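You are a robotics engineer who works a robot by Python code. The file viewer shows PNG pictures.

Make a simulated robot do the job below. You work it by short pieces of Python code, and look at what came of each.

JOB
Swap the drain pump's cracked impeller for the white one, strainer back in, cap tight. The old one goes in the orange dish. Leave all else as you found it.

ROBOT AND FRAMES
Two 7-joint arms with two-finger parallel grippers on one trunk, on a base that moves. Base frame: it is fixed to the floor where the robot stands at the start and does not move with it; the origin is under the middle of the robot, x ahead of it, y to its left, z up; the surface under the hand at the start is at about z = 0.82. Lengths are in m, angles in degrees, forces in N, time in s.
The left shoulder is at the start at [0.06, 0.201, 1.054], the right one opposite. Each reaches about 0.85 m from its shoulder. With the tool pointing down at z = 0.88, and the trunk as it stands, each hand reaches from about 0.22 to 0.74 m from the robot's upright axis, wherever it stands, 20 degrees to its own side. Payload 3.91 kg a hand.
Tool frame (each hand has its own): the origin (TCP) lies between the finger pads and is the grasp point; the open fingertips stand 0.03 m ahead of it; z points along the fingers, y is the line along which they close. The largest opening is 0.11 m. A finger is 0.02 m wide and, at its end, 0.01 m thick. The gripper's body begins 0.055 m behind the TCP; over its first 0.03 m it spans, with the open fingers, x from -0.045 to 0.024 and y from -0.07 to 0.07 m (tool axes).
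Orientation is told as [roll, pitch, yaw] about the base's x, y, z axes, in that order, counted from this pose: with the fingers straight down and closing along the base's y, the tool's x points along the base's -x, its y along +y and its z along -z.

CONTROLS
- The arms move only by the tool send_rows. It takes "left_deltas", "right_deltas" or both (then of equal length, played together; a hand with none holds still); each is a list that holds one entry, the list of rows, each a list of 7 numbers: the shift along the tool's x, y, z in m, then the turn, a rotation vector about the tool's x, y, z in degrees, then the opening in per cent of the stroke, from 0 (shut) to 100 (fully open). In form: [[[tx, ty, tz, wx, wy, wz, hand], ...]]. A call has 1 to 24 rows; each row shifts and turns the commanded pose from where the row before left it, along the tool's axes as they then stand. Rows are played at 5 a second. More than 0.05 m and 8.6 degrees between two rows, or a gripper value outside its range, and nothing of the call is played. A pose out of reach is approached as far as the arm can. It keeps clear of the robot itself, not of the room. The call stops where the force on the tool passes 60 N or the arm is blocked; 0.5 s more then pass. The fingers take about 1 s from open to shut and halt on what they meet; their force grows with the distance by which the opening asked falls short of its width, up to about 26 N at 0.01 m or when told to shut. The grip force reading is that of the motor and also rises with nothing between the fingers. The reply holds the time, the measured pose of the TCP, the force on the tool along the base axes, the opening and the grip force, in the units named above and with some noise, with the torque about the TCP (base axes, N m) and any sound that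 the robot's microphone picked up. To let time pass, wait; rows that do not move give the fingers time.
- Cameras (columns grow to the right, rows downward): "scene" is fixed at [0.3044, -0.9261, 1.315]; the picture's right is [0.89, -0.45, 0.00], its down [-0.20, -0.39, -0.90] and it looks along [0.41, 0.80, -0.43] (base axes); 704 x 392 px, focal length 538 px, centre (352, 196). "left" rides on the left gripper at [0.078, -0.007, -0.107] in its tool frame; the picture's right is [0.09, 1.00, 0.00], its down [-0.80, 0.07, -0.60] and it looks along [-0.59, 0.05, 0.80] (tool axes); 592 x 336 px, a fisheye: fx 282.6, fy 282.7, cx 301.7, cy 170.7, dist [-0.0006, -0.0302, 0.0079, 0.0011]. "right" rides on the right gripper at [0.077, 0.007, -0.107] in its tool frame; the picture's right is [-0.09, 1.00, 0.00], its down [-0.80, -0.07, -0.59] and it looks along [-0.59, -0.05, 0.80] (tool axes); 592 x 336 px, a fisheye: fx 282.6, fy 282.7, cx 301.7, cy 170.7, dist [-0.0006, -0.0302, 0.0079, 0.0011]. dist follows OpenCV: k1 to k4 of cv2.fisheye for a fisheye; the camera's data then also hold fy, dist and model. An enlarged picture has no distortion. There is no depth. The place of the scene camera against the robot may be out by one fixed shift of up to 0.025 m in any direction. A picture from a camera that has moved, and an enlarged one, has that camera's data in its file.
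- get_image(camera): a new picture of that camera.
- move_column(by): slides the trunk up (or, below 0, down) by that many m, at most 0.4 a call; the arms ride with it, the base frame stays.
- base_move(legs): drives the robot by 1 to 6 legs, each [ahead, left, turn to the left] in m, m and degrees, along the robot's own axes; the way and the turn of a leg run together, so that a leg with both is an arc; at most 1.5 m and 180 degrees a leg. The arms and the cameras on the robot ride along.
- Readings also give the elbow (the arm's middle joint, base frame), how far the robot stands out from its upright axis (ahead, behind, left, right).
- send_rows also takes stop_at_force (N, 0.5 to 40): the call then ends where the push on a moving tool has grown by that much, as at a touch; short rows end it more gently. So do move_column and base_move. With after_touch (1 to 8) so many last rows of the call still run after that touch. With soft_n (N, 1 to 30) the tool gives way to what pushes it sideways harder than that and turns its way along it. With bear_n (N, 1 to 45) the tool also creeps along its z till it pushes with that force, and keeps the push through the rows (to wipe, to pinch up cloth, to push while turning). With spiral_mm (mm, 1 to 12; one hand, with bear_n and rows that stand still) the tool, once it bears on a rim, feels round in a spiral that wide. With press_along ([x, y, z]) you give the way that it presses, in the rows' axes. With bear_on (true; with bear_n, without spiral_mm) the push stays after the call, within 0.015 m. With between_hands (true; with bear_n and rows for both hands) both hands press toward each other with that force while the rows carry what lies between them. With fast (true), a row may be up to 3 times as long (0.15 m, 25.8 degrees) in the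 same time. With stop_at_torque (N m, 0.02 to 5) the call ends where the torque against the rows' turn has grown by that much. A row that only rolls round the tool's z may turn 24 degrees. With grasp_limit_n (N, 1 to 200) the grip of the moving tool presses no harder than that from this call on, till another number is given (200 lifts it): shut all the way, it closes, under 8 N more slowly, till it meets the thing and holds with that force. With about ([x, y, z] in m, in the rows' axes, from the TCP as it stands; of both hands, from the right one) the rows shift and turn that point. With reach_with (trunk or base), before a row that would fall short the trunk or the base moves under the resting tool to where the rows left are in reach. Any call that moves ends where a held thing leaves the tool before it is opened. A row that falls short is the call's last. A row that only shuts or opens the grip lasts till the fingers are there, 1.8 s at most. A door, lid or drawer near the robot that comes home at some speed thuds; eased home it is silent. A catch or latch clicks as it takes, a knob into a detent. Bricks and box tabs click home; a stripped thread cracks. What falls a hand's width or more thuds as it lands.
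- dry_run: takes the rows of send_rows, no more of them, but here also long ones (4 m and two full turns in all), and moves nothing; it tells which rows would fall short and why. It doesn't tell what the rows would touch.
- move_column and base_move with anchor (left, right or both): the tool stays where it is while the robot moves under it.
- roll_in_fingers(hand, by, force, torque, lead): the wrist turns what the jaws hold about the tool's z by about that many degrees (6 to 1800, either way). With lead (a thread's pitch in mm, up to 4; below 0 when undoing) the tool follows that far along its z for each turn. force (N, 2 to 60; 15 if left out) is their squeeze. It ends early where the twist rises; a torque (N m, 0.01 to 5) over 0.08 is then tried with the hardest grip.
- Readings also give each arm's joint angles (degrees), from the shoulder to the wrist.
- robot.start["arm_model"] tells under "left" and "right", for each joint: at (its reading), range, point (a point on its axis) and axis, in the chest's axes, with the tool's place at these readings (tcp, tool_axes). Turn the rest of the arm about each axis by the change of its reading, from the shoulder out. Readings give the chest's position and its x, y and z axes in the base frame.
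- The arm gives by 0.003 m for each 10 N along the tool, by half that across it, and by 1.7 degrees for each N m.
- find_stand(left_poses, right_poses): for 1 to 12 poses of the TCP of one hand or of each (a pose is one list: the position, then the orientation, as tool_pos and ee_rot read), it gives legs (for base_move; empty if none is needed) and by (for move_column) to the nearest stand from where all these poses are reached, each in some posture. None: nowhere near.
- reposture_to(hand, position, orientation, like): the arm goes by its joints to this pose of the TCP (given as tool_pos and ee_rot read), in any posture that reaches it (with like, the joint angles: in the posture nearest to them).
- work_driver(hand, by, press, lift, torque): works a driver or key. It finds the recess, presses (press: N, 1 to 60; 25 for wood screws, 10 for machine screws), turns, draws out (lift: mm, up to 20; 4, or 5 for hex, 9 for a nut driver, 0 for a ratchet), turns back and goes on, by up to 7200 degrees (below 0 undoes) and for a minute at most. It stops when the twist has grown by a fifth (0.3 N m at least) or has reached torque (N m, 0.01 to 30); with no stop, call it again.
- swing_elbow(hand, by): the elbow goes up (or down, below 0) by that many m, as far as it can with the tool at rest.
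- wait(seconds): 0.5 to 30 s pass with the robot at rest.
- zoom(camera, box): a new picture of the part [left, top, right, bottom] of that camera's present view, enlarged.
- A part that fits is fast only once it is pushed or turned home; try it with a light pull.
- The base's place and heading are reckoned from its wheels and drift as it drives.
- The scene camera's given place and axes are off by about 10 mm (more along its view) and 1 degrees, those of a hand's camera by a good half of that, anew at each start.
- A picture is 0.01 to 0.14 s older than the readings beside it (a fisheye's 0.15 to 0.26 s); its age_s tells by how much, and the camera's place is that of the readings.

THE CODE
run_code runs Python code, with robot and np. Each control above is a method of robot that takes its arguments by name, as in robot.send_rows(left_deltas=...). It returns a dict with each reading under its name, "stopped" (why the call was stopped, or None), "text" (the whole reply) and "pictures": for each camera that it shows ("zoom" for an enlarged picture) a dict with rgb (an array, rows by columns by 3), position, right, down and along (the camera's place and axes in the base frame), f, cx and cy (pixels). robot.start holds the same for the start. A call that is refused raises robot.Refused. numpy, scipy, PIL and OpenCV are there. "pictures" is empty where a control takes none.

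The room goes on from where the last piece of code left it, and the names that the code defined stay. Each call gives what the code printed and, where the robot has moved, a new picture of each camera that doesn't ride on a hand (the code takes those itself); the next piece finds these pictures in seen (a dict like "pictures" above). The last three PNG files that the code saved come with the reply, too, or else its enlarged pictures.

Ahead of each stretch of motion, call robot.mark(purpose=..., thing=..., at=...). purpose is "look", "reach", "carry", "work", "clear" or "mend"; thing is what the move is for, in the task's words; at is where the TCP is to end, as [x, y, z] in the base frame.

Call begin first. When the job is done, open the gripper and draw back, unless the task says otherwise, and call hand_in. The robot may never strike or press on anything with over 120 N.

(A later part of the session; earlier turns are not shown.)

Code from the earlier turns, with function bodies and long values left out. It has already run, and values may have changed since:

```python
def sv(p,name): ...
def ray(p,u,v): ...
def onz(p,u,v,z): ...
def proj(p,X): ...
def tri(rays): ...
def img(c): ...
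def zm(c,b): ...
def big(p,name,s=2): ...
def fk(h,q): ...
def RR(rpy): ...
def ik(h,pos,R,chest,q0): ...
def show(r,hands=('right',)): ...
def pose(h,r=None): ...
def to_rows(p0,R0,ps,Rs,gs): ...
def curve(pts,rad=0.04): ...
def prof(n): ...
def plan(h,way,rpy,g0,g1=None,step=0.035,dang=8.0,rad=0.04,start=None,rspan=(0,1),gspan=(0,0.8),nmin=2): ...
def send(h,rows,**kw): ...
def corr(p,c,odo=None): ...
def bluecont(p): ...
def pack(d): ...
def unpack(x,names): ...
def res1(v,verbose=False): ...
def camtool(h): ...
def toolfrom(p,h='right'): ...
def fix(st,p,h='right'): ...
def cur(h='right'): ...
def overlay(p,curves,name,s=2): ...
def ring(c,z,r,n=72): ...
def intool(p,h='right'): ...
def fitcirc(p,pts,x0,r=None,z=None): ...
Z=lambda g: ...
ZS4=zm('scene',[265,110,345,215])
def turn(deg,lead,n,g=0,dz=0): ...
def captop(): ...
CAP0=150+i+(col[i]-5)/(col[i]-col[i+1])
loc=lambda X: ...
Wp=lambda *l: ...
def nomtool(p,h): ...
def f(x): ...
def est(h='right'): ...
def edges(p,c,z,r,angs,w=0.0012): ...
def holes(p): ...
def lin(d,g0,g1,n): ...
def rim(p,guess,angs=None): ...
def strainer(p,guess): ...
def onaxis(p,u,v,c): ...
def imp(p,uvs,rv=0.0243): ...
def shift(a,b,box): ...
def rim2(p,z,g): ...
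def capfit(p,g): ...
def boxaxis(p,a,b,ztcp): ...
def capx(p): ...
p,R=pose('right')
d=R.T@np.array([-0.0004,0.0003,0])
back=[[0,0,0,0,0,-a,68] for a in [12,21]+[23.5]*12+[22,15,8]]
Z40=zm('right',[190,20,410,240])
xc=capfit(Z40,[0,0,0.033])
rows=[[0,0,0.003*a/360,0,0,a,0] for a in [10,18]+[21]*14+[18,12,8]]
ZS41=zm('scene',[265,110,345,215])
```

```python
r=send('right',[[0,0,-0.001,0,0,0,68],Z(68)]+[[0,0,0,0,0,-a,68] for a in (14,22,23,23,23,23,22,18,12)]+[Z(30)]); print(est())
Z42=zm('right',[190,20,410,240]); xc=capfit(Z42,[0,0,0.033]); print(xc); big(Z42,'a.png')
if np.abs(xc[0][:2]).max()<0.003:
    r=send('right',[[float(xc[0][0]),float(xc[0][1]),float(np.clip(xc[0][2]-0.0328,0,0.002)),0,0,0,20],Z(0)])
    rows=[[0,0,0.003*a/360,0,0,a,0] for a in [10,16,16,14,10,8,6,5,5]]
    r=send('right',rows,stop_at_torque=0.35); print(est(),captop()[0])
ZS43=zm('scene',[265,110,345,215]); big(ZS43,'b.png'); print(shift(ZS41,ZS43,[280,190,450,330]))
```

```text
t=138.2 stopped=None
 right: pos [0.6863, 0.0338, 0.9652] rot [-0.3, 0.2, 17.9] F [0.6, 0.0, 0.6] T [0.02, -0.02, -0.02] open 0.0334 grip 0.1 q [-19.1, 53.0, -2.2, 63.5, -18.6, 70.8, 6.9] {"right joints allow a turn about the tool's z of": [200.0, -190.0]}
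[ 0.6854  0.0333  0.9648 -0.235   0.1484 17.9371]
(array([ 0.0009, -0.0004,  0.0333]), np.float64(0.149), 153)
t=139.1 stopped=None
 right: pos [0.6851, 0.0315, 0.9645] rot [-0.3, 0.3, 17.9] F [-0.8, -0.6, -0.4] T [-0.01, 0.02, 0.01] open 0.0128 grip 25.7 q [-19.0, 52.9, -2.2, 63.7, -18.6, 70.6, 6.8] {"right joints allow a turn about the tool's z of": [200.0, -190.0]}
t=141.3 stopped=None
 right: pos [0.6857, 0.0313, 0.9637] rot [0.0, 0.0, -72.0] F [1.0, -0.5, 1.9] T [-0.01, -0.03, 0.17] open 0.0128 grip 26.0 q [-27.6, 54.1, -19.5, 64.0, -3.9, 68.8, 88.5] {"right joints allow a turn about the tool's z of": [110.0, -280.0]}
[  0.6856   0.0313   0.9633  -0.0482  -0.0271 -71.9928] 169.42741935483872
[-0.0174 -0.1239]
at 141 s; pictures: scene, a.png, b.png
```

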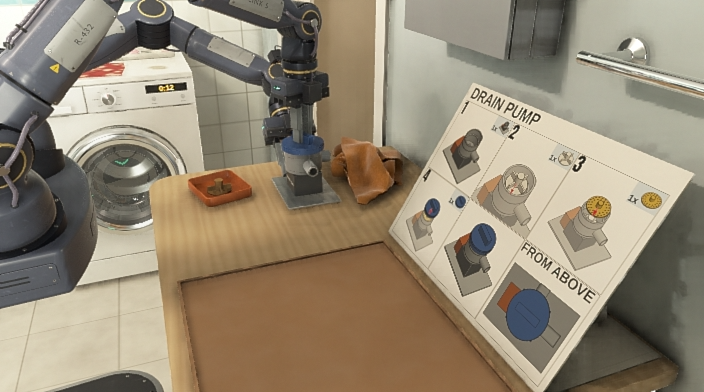

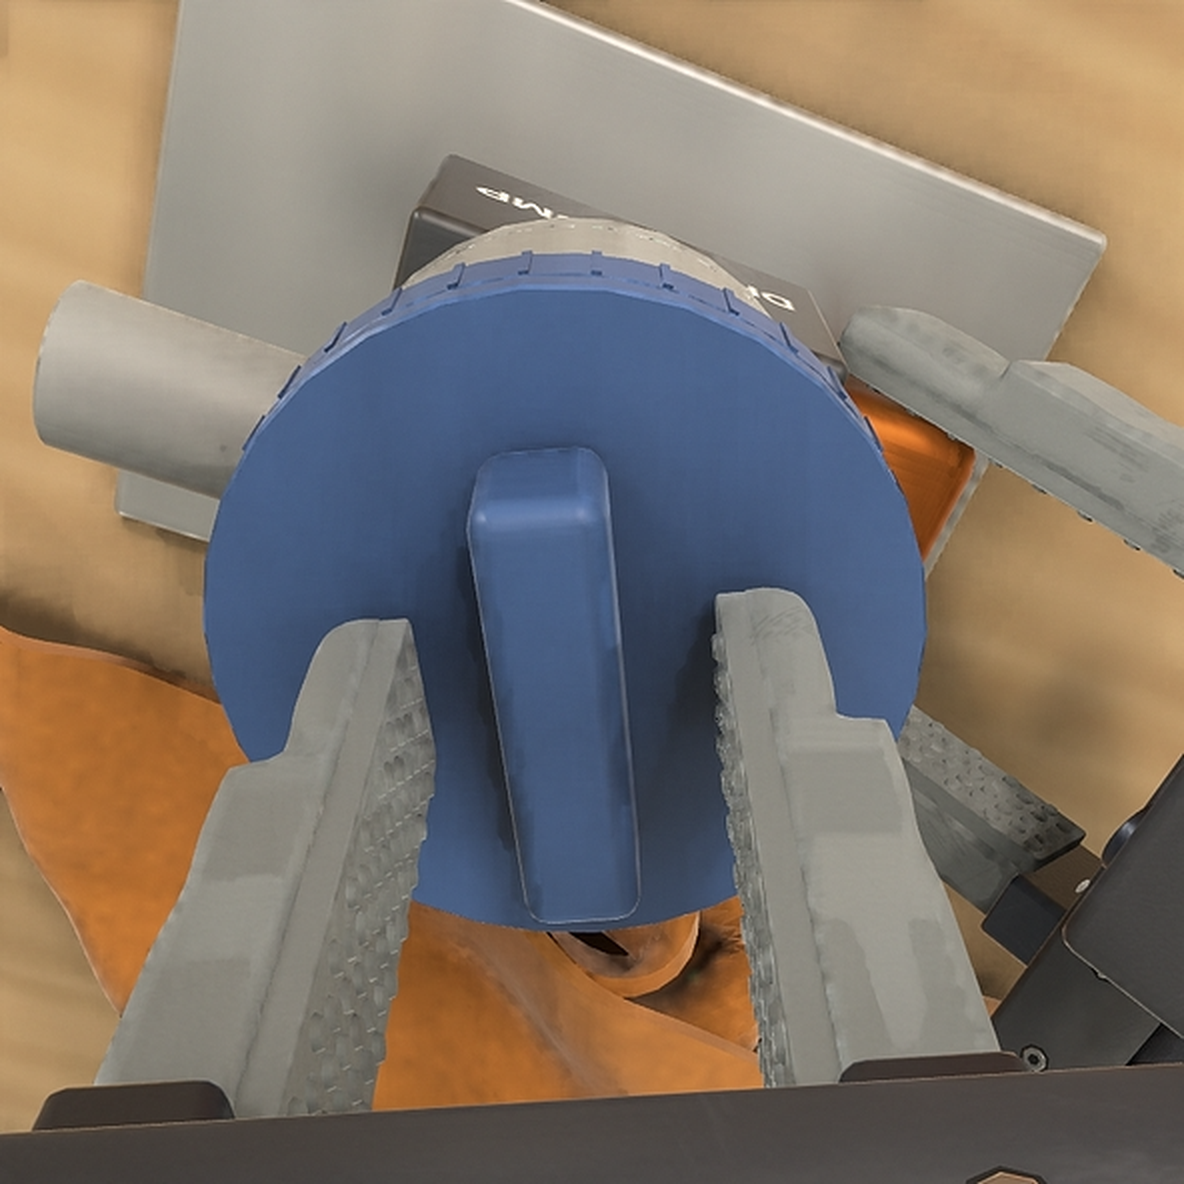

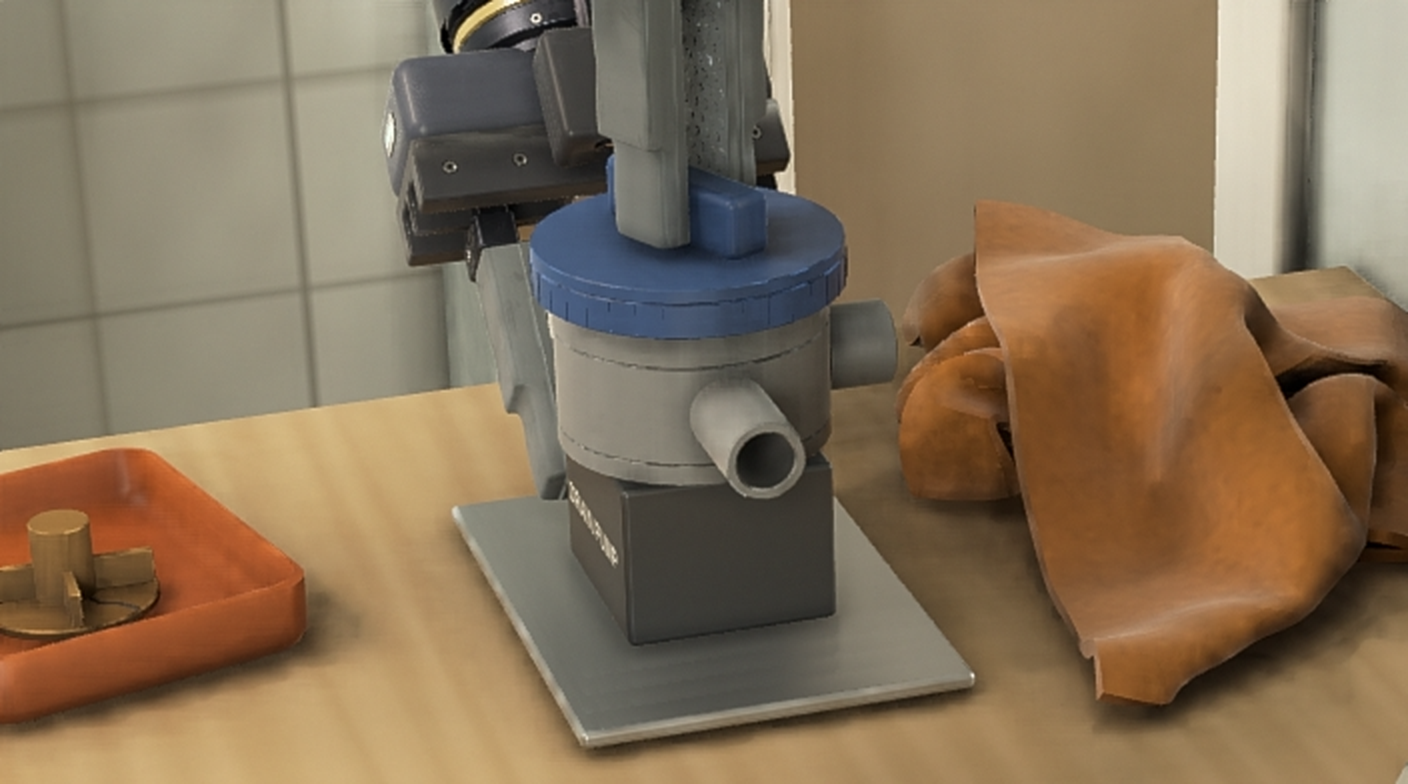

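```python
r=robot.send_rows(right_deltas=[turn(33,0.003,22)],stop_at_torque=0.45); show(r,('right','left')); print(est(),captop()[0])
ZS44=zm('scene',[265,110,345,215]); big(ZS44,'b.png'); print(shift(ZS41,ZS44,[280,190,450,330]))
Z44=zm('right',[190,20,410,240]); big(Z44,'a.png')
```

```text
t=144.8 stopped=stopped in row 16 (right hand): the torque grew by the amount asked; the commanded pose is now the measured one
 right: pos [0.6857, 0.0314, 0.9635] rot [0.0, 0.0, -92.2] F [1.5, 0.5, 0.2] T [0.0, -0.04, 0.21] open 0.0132 grip 25.6 q [-29.8, 54.8, -24.0, 64.0, 0.1, 68.7, 106.7]
 left: pos [0.6931, 0.0958, 0.8655] rot [0.0, -45.0, -96.2] F [0.2, -2.3, 0.0] T [0.0, 0.03, -0.02] open 0.048 grip 26.4 q [14.0, 71.2, 37.8, 64.7, -13.4, 53.6, -85.6] {"right joints allow a turn about the tool's z of": [90.0, -310.0], 'stopped in row 16 (right hand)': 'the torque grew by the amount asked; the commanded pose is now the measured one'}
[  0.6858   0.0314   0.9633  -0.0225  -0.0083 -92.2747] 169.56451612903226
[-0.0134 -0.1103]
at 145 s; pictures: scene, b.png, a.png
```

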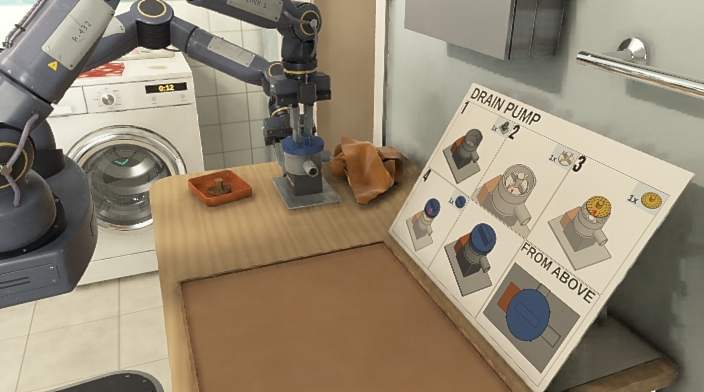

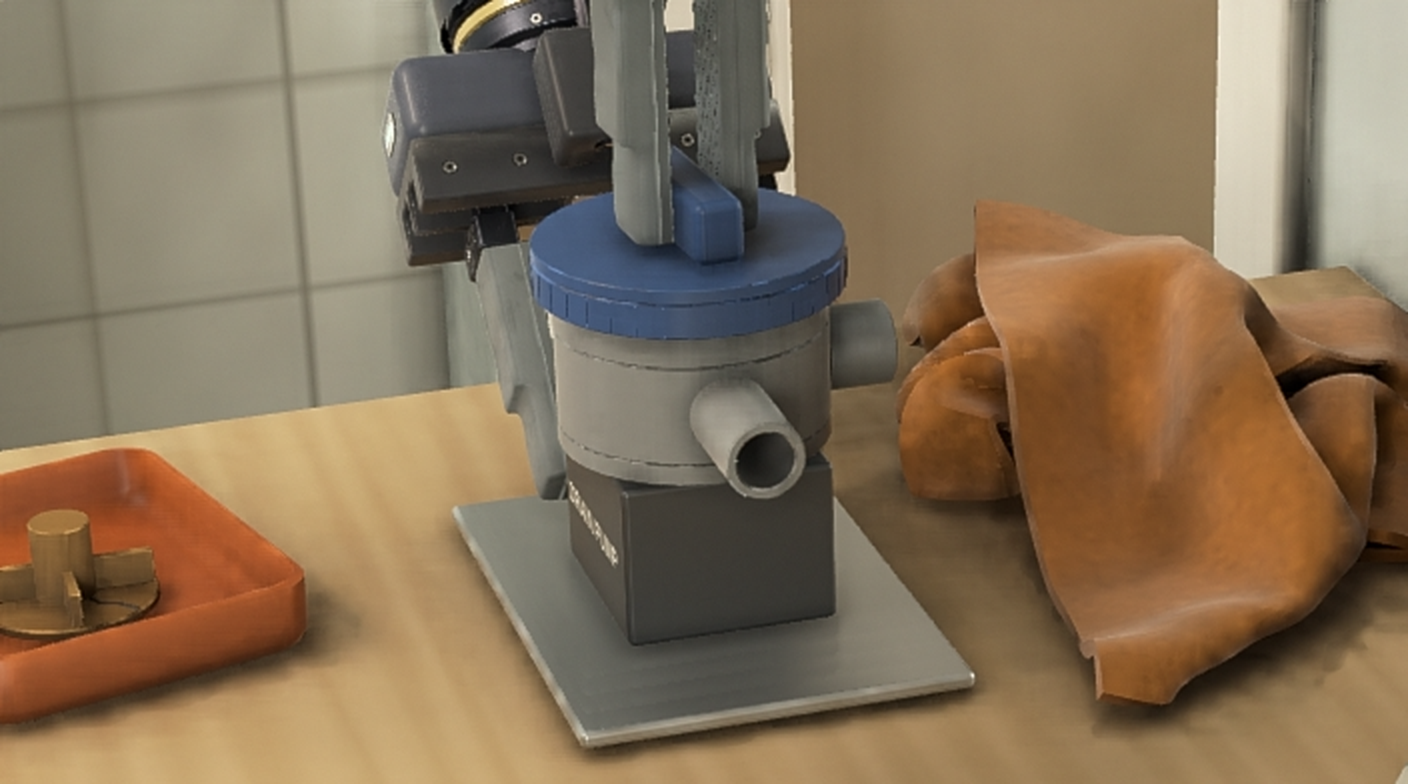

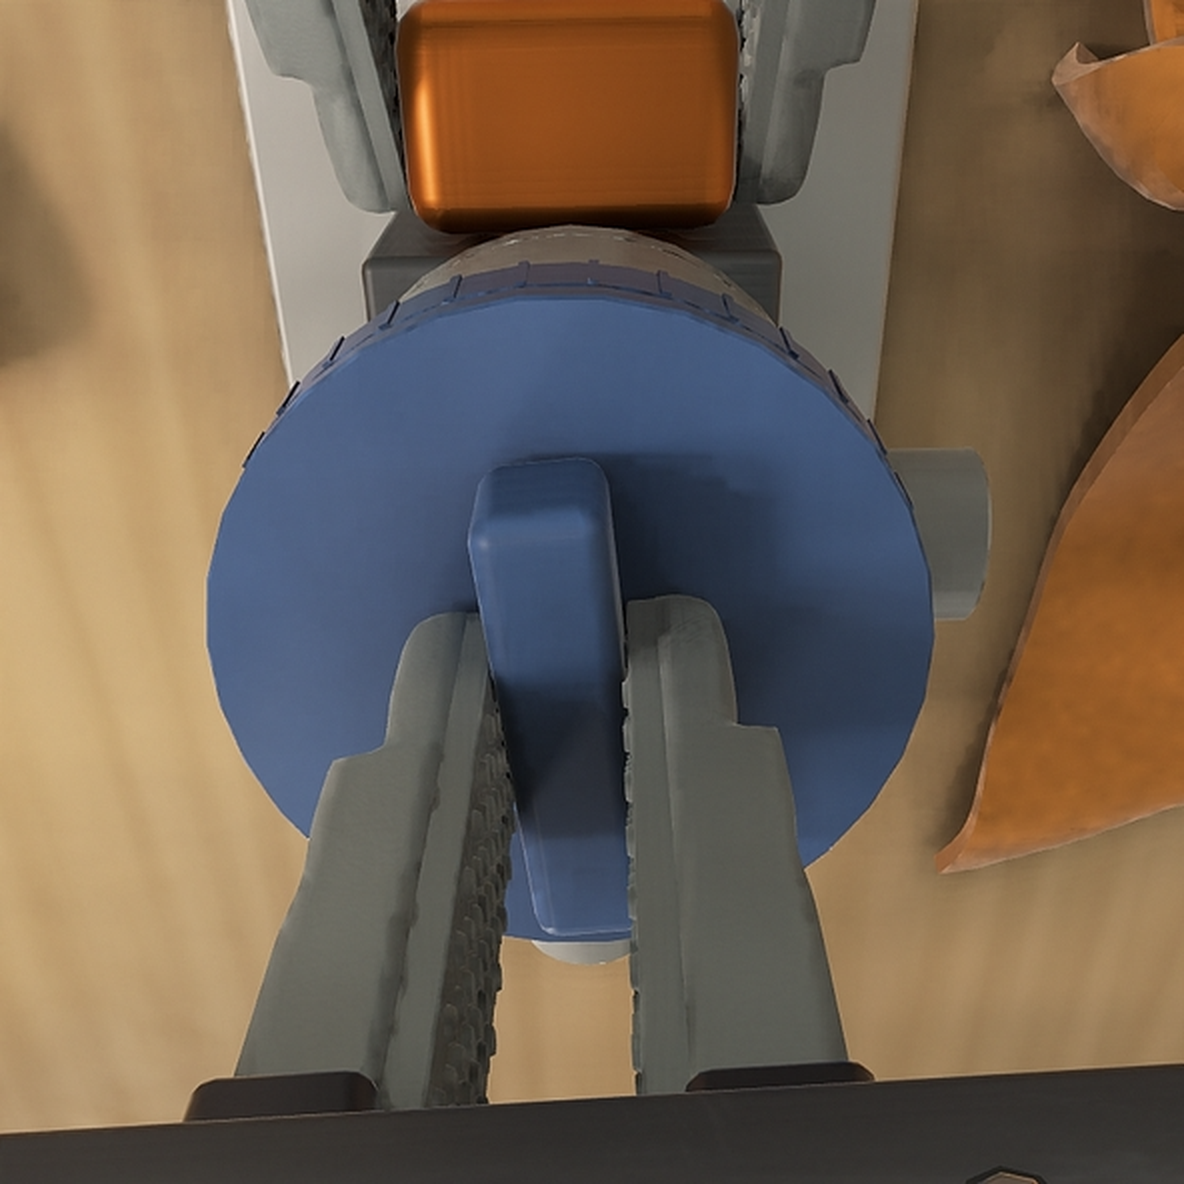

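```python
sr=est(); sl=est('left')
robot.mark(purpose='clear',thing="drain pump",at=[0.56,-0.04,1.08])
r=show(robot.send_rows(left_deltas=[[Z(68)]],right_deltas=[[Z(50)]]),('left','right'))
if r['left_opening']>0.06 and r['right_opening']>0.03:
    rr=plan('right',[[sr[0],sr[1],1.07],[0.56,-0.04,1.08]],[0,0,-50],50,100,start=sr,rspan=(0.3,1),gspan=(0.3,0.9),step=0.03)
    n=len(rr); zl=RR(sl[3:])[:,2]
    ll=plan('left',[sl[:3]-0.09*zl,sl[:3]-0.14*zl+np.array([-0.06,0.02,0.04])],sl[3:],68,100,start=sl,gspan=(0.5,1),nmin=n)
    print(len(rr),len(ll)); d=robot.dry_run(left_deltas=[ll],right_deltas=[rr]); print(d['text'])
    if 'every row' in d['text']: r=show(robot.send_rows(left_deltas=[ll],right_deltas=[rr]),('left','right'))
e,ZS45=captop(); print(e,CAP0,shift(ZS4,ZS45,[280,190,450,330])); big(ZS45,'a.png'); big(zm('scene',[150,110,420,392]),'b.png'); big(img('right'),'c.png')
```

```text
t=145.7 stopped=None
 left: pos [0.6928, 0.0958, 0.8657] rot [-0.2, -44.9, -96.1] F [-0.3, -0.3, 0.9] T [0.0, 0.01, -0.03] open 0.0752 grip 0.1 q [14.0, 71.2, 37.8, 64.7, -13.3, 53.6, -85.6]
 right: pos [0.6853, 0.0312, 0.964] rot [-0.1, 0.0, -92.2] F [-0.8, 1.1, 0.2] T [-0.01, -0.01, 0.01] open 0.0552 grip 0.0 q [-29.8, 54.8, -24.1, 63.9, 0.1, 68.9, 106.7] {'left_mean force': [0.09, -0.48, -0.24], 'right_mean force': [0.28, 0.1, -0.14], "left joints allow a turn about the tool's z of": [100.0, -290.0], "right joints allow a turn about the tool's z of": [90.0, -310.0]}
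11 11
every row is in reach
t=148.4 stopped=None
 left: pos [0.6431, 0.2127, 1.0049] rot [0.2, -44.9, -96.4] F [-0.3, 0.8, -0.6] T [0.0, 0.0, 0.01] open 0.1081 grip 0.0 q [27.8, 47.8, 44.4, 77.5, -6.8, 66.3, -86.6]
 right: pos [0.5593, -0.0388, 1.0809] rot [0.2, 0.0, -50.3] F [0.1, 0.4, -0.3] T [0.02, 0.02, 0.0] open 0.11 grip 0.0 q [-33.6, 23.3, -19.3, 89.3, -12.2, 74.1, 69.5] {"left joints allow a turn about the tool's z of": [120.0, -290.0], "right joints allow a turn about the tool's z of": [160.0, -260.0]}
169.63498098859316 169.61290322580646 [ 1.6619 -0.0899]
at 148 s; pictures: scene, a.png, b.png, c.png
```

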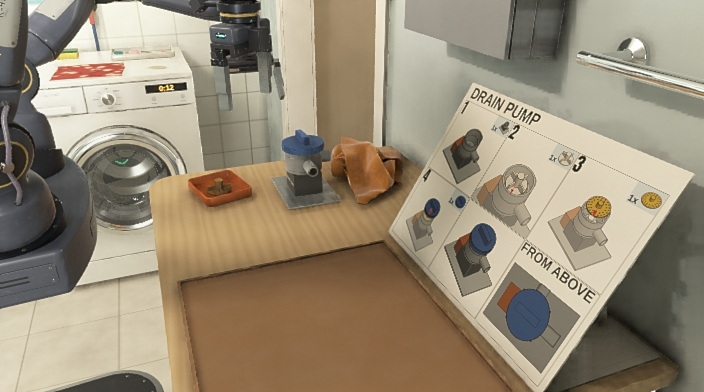

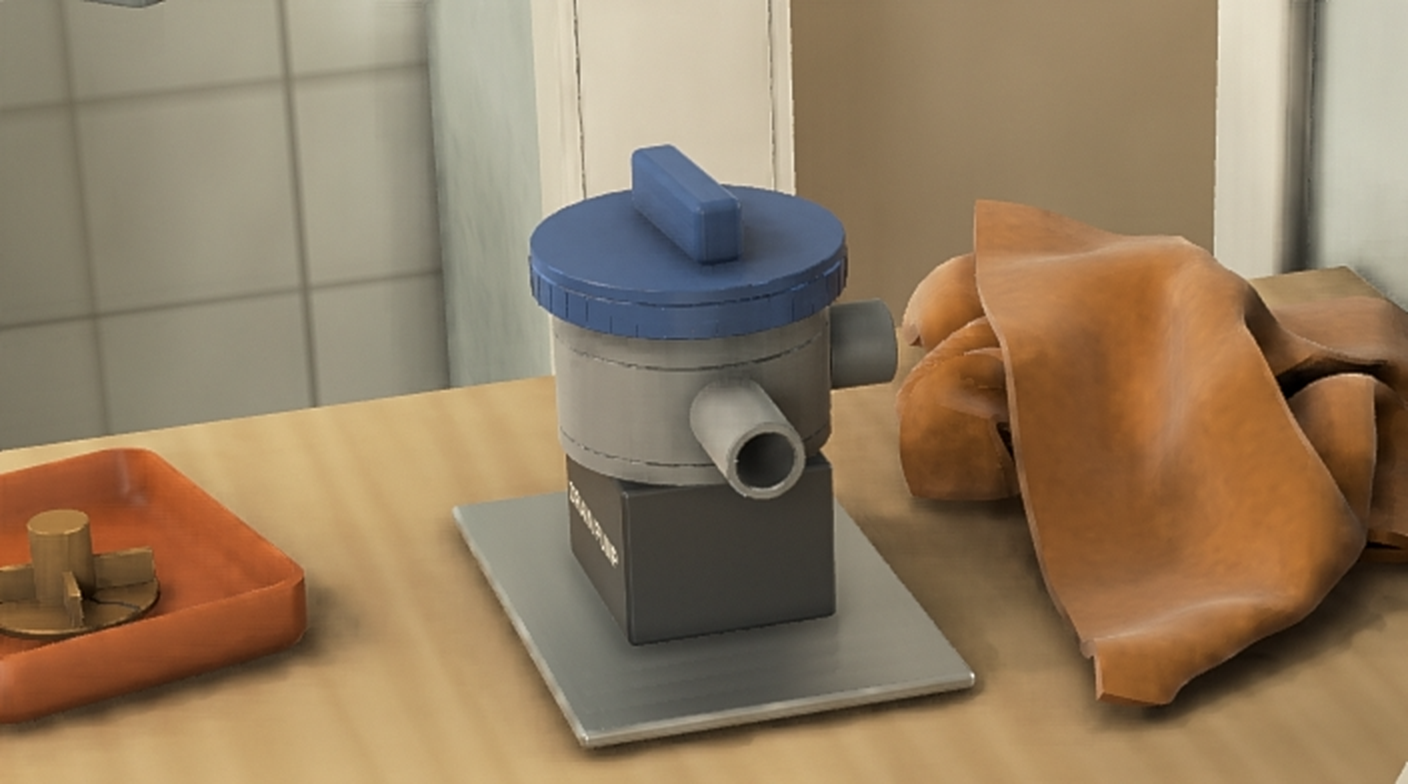

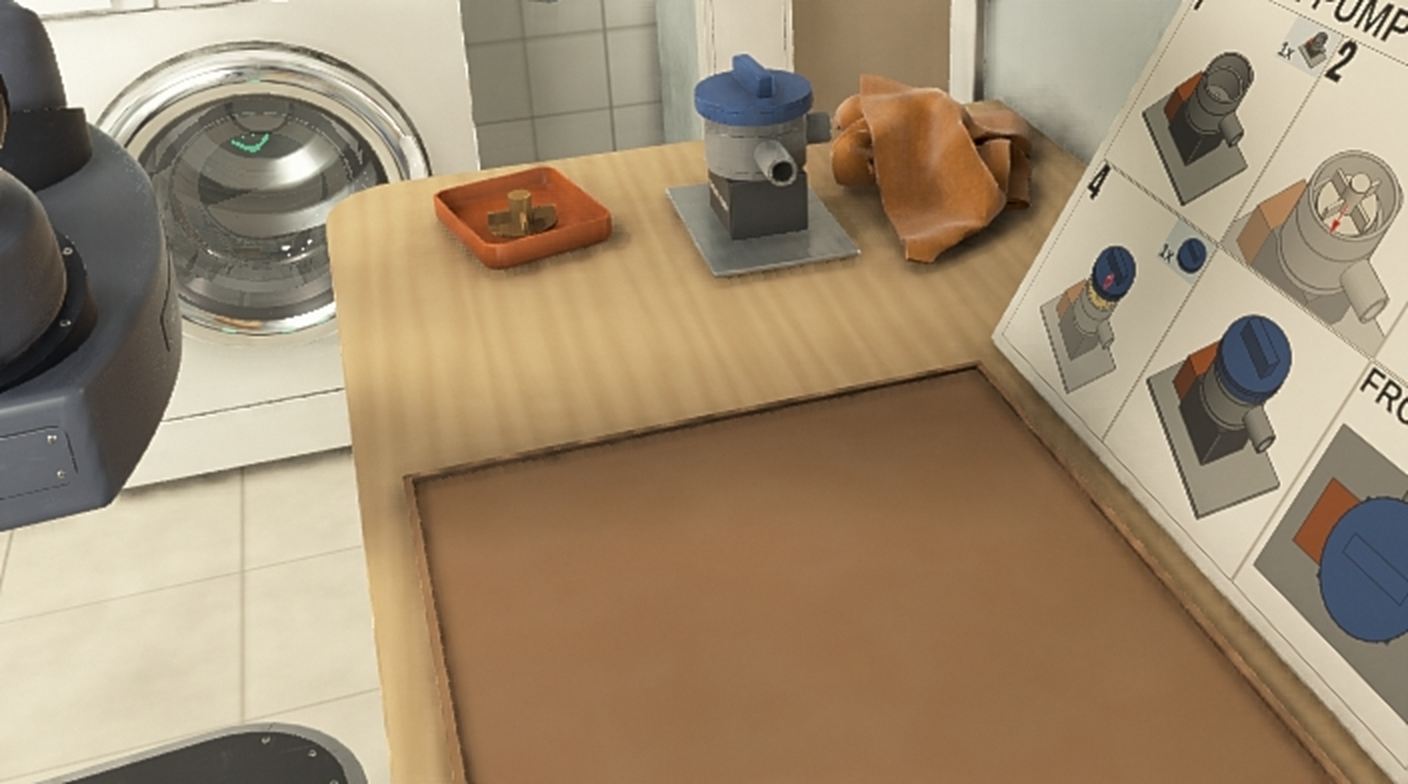

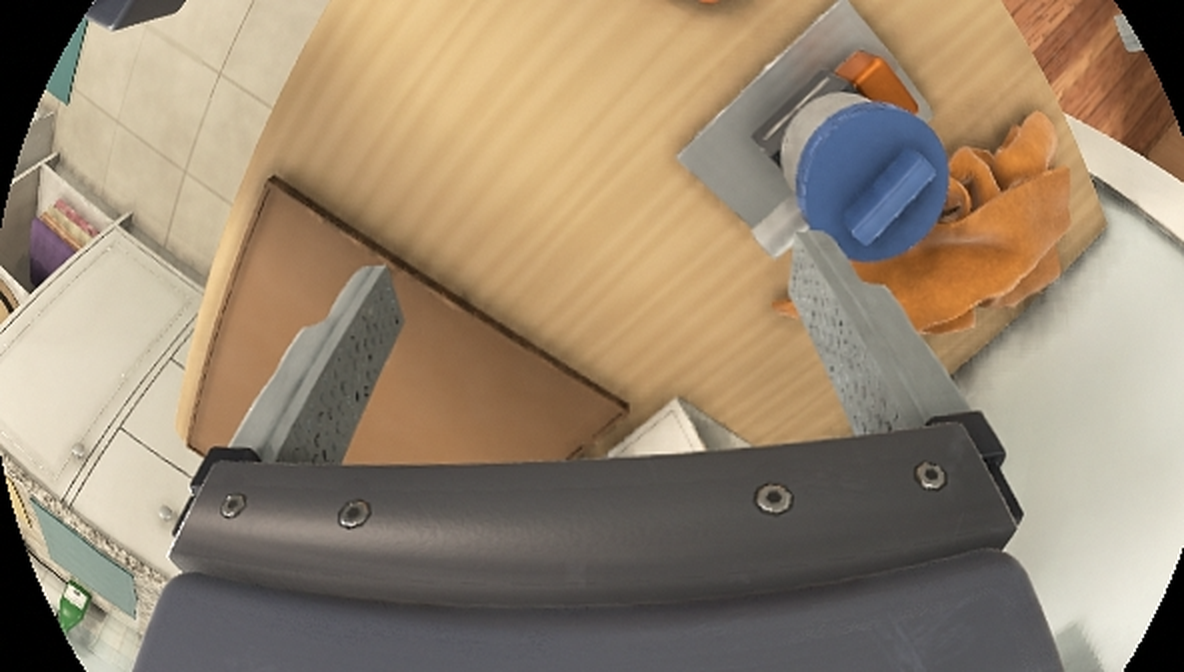

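Request:
hand_in()

```text
Handed in.
```

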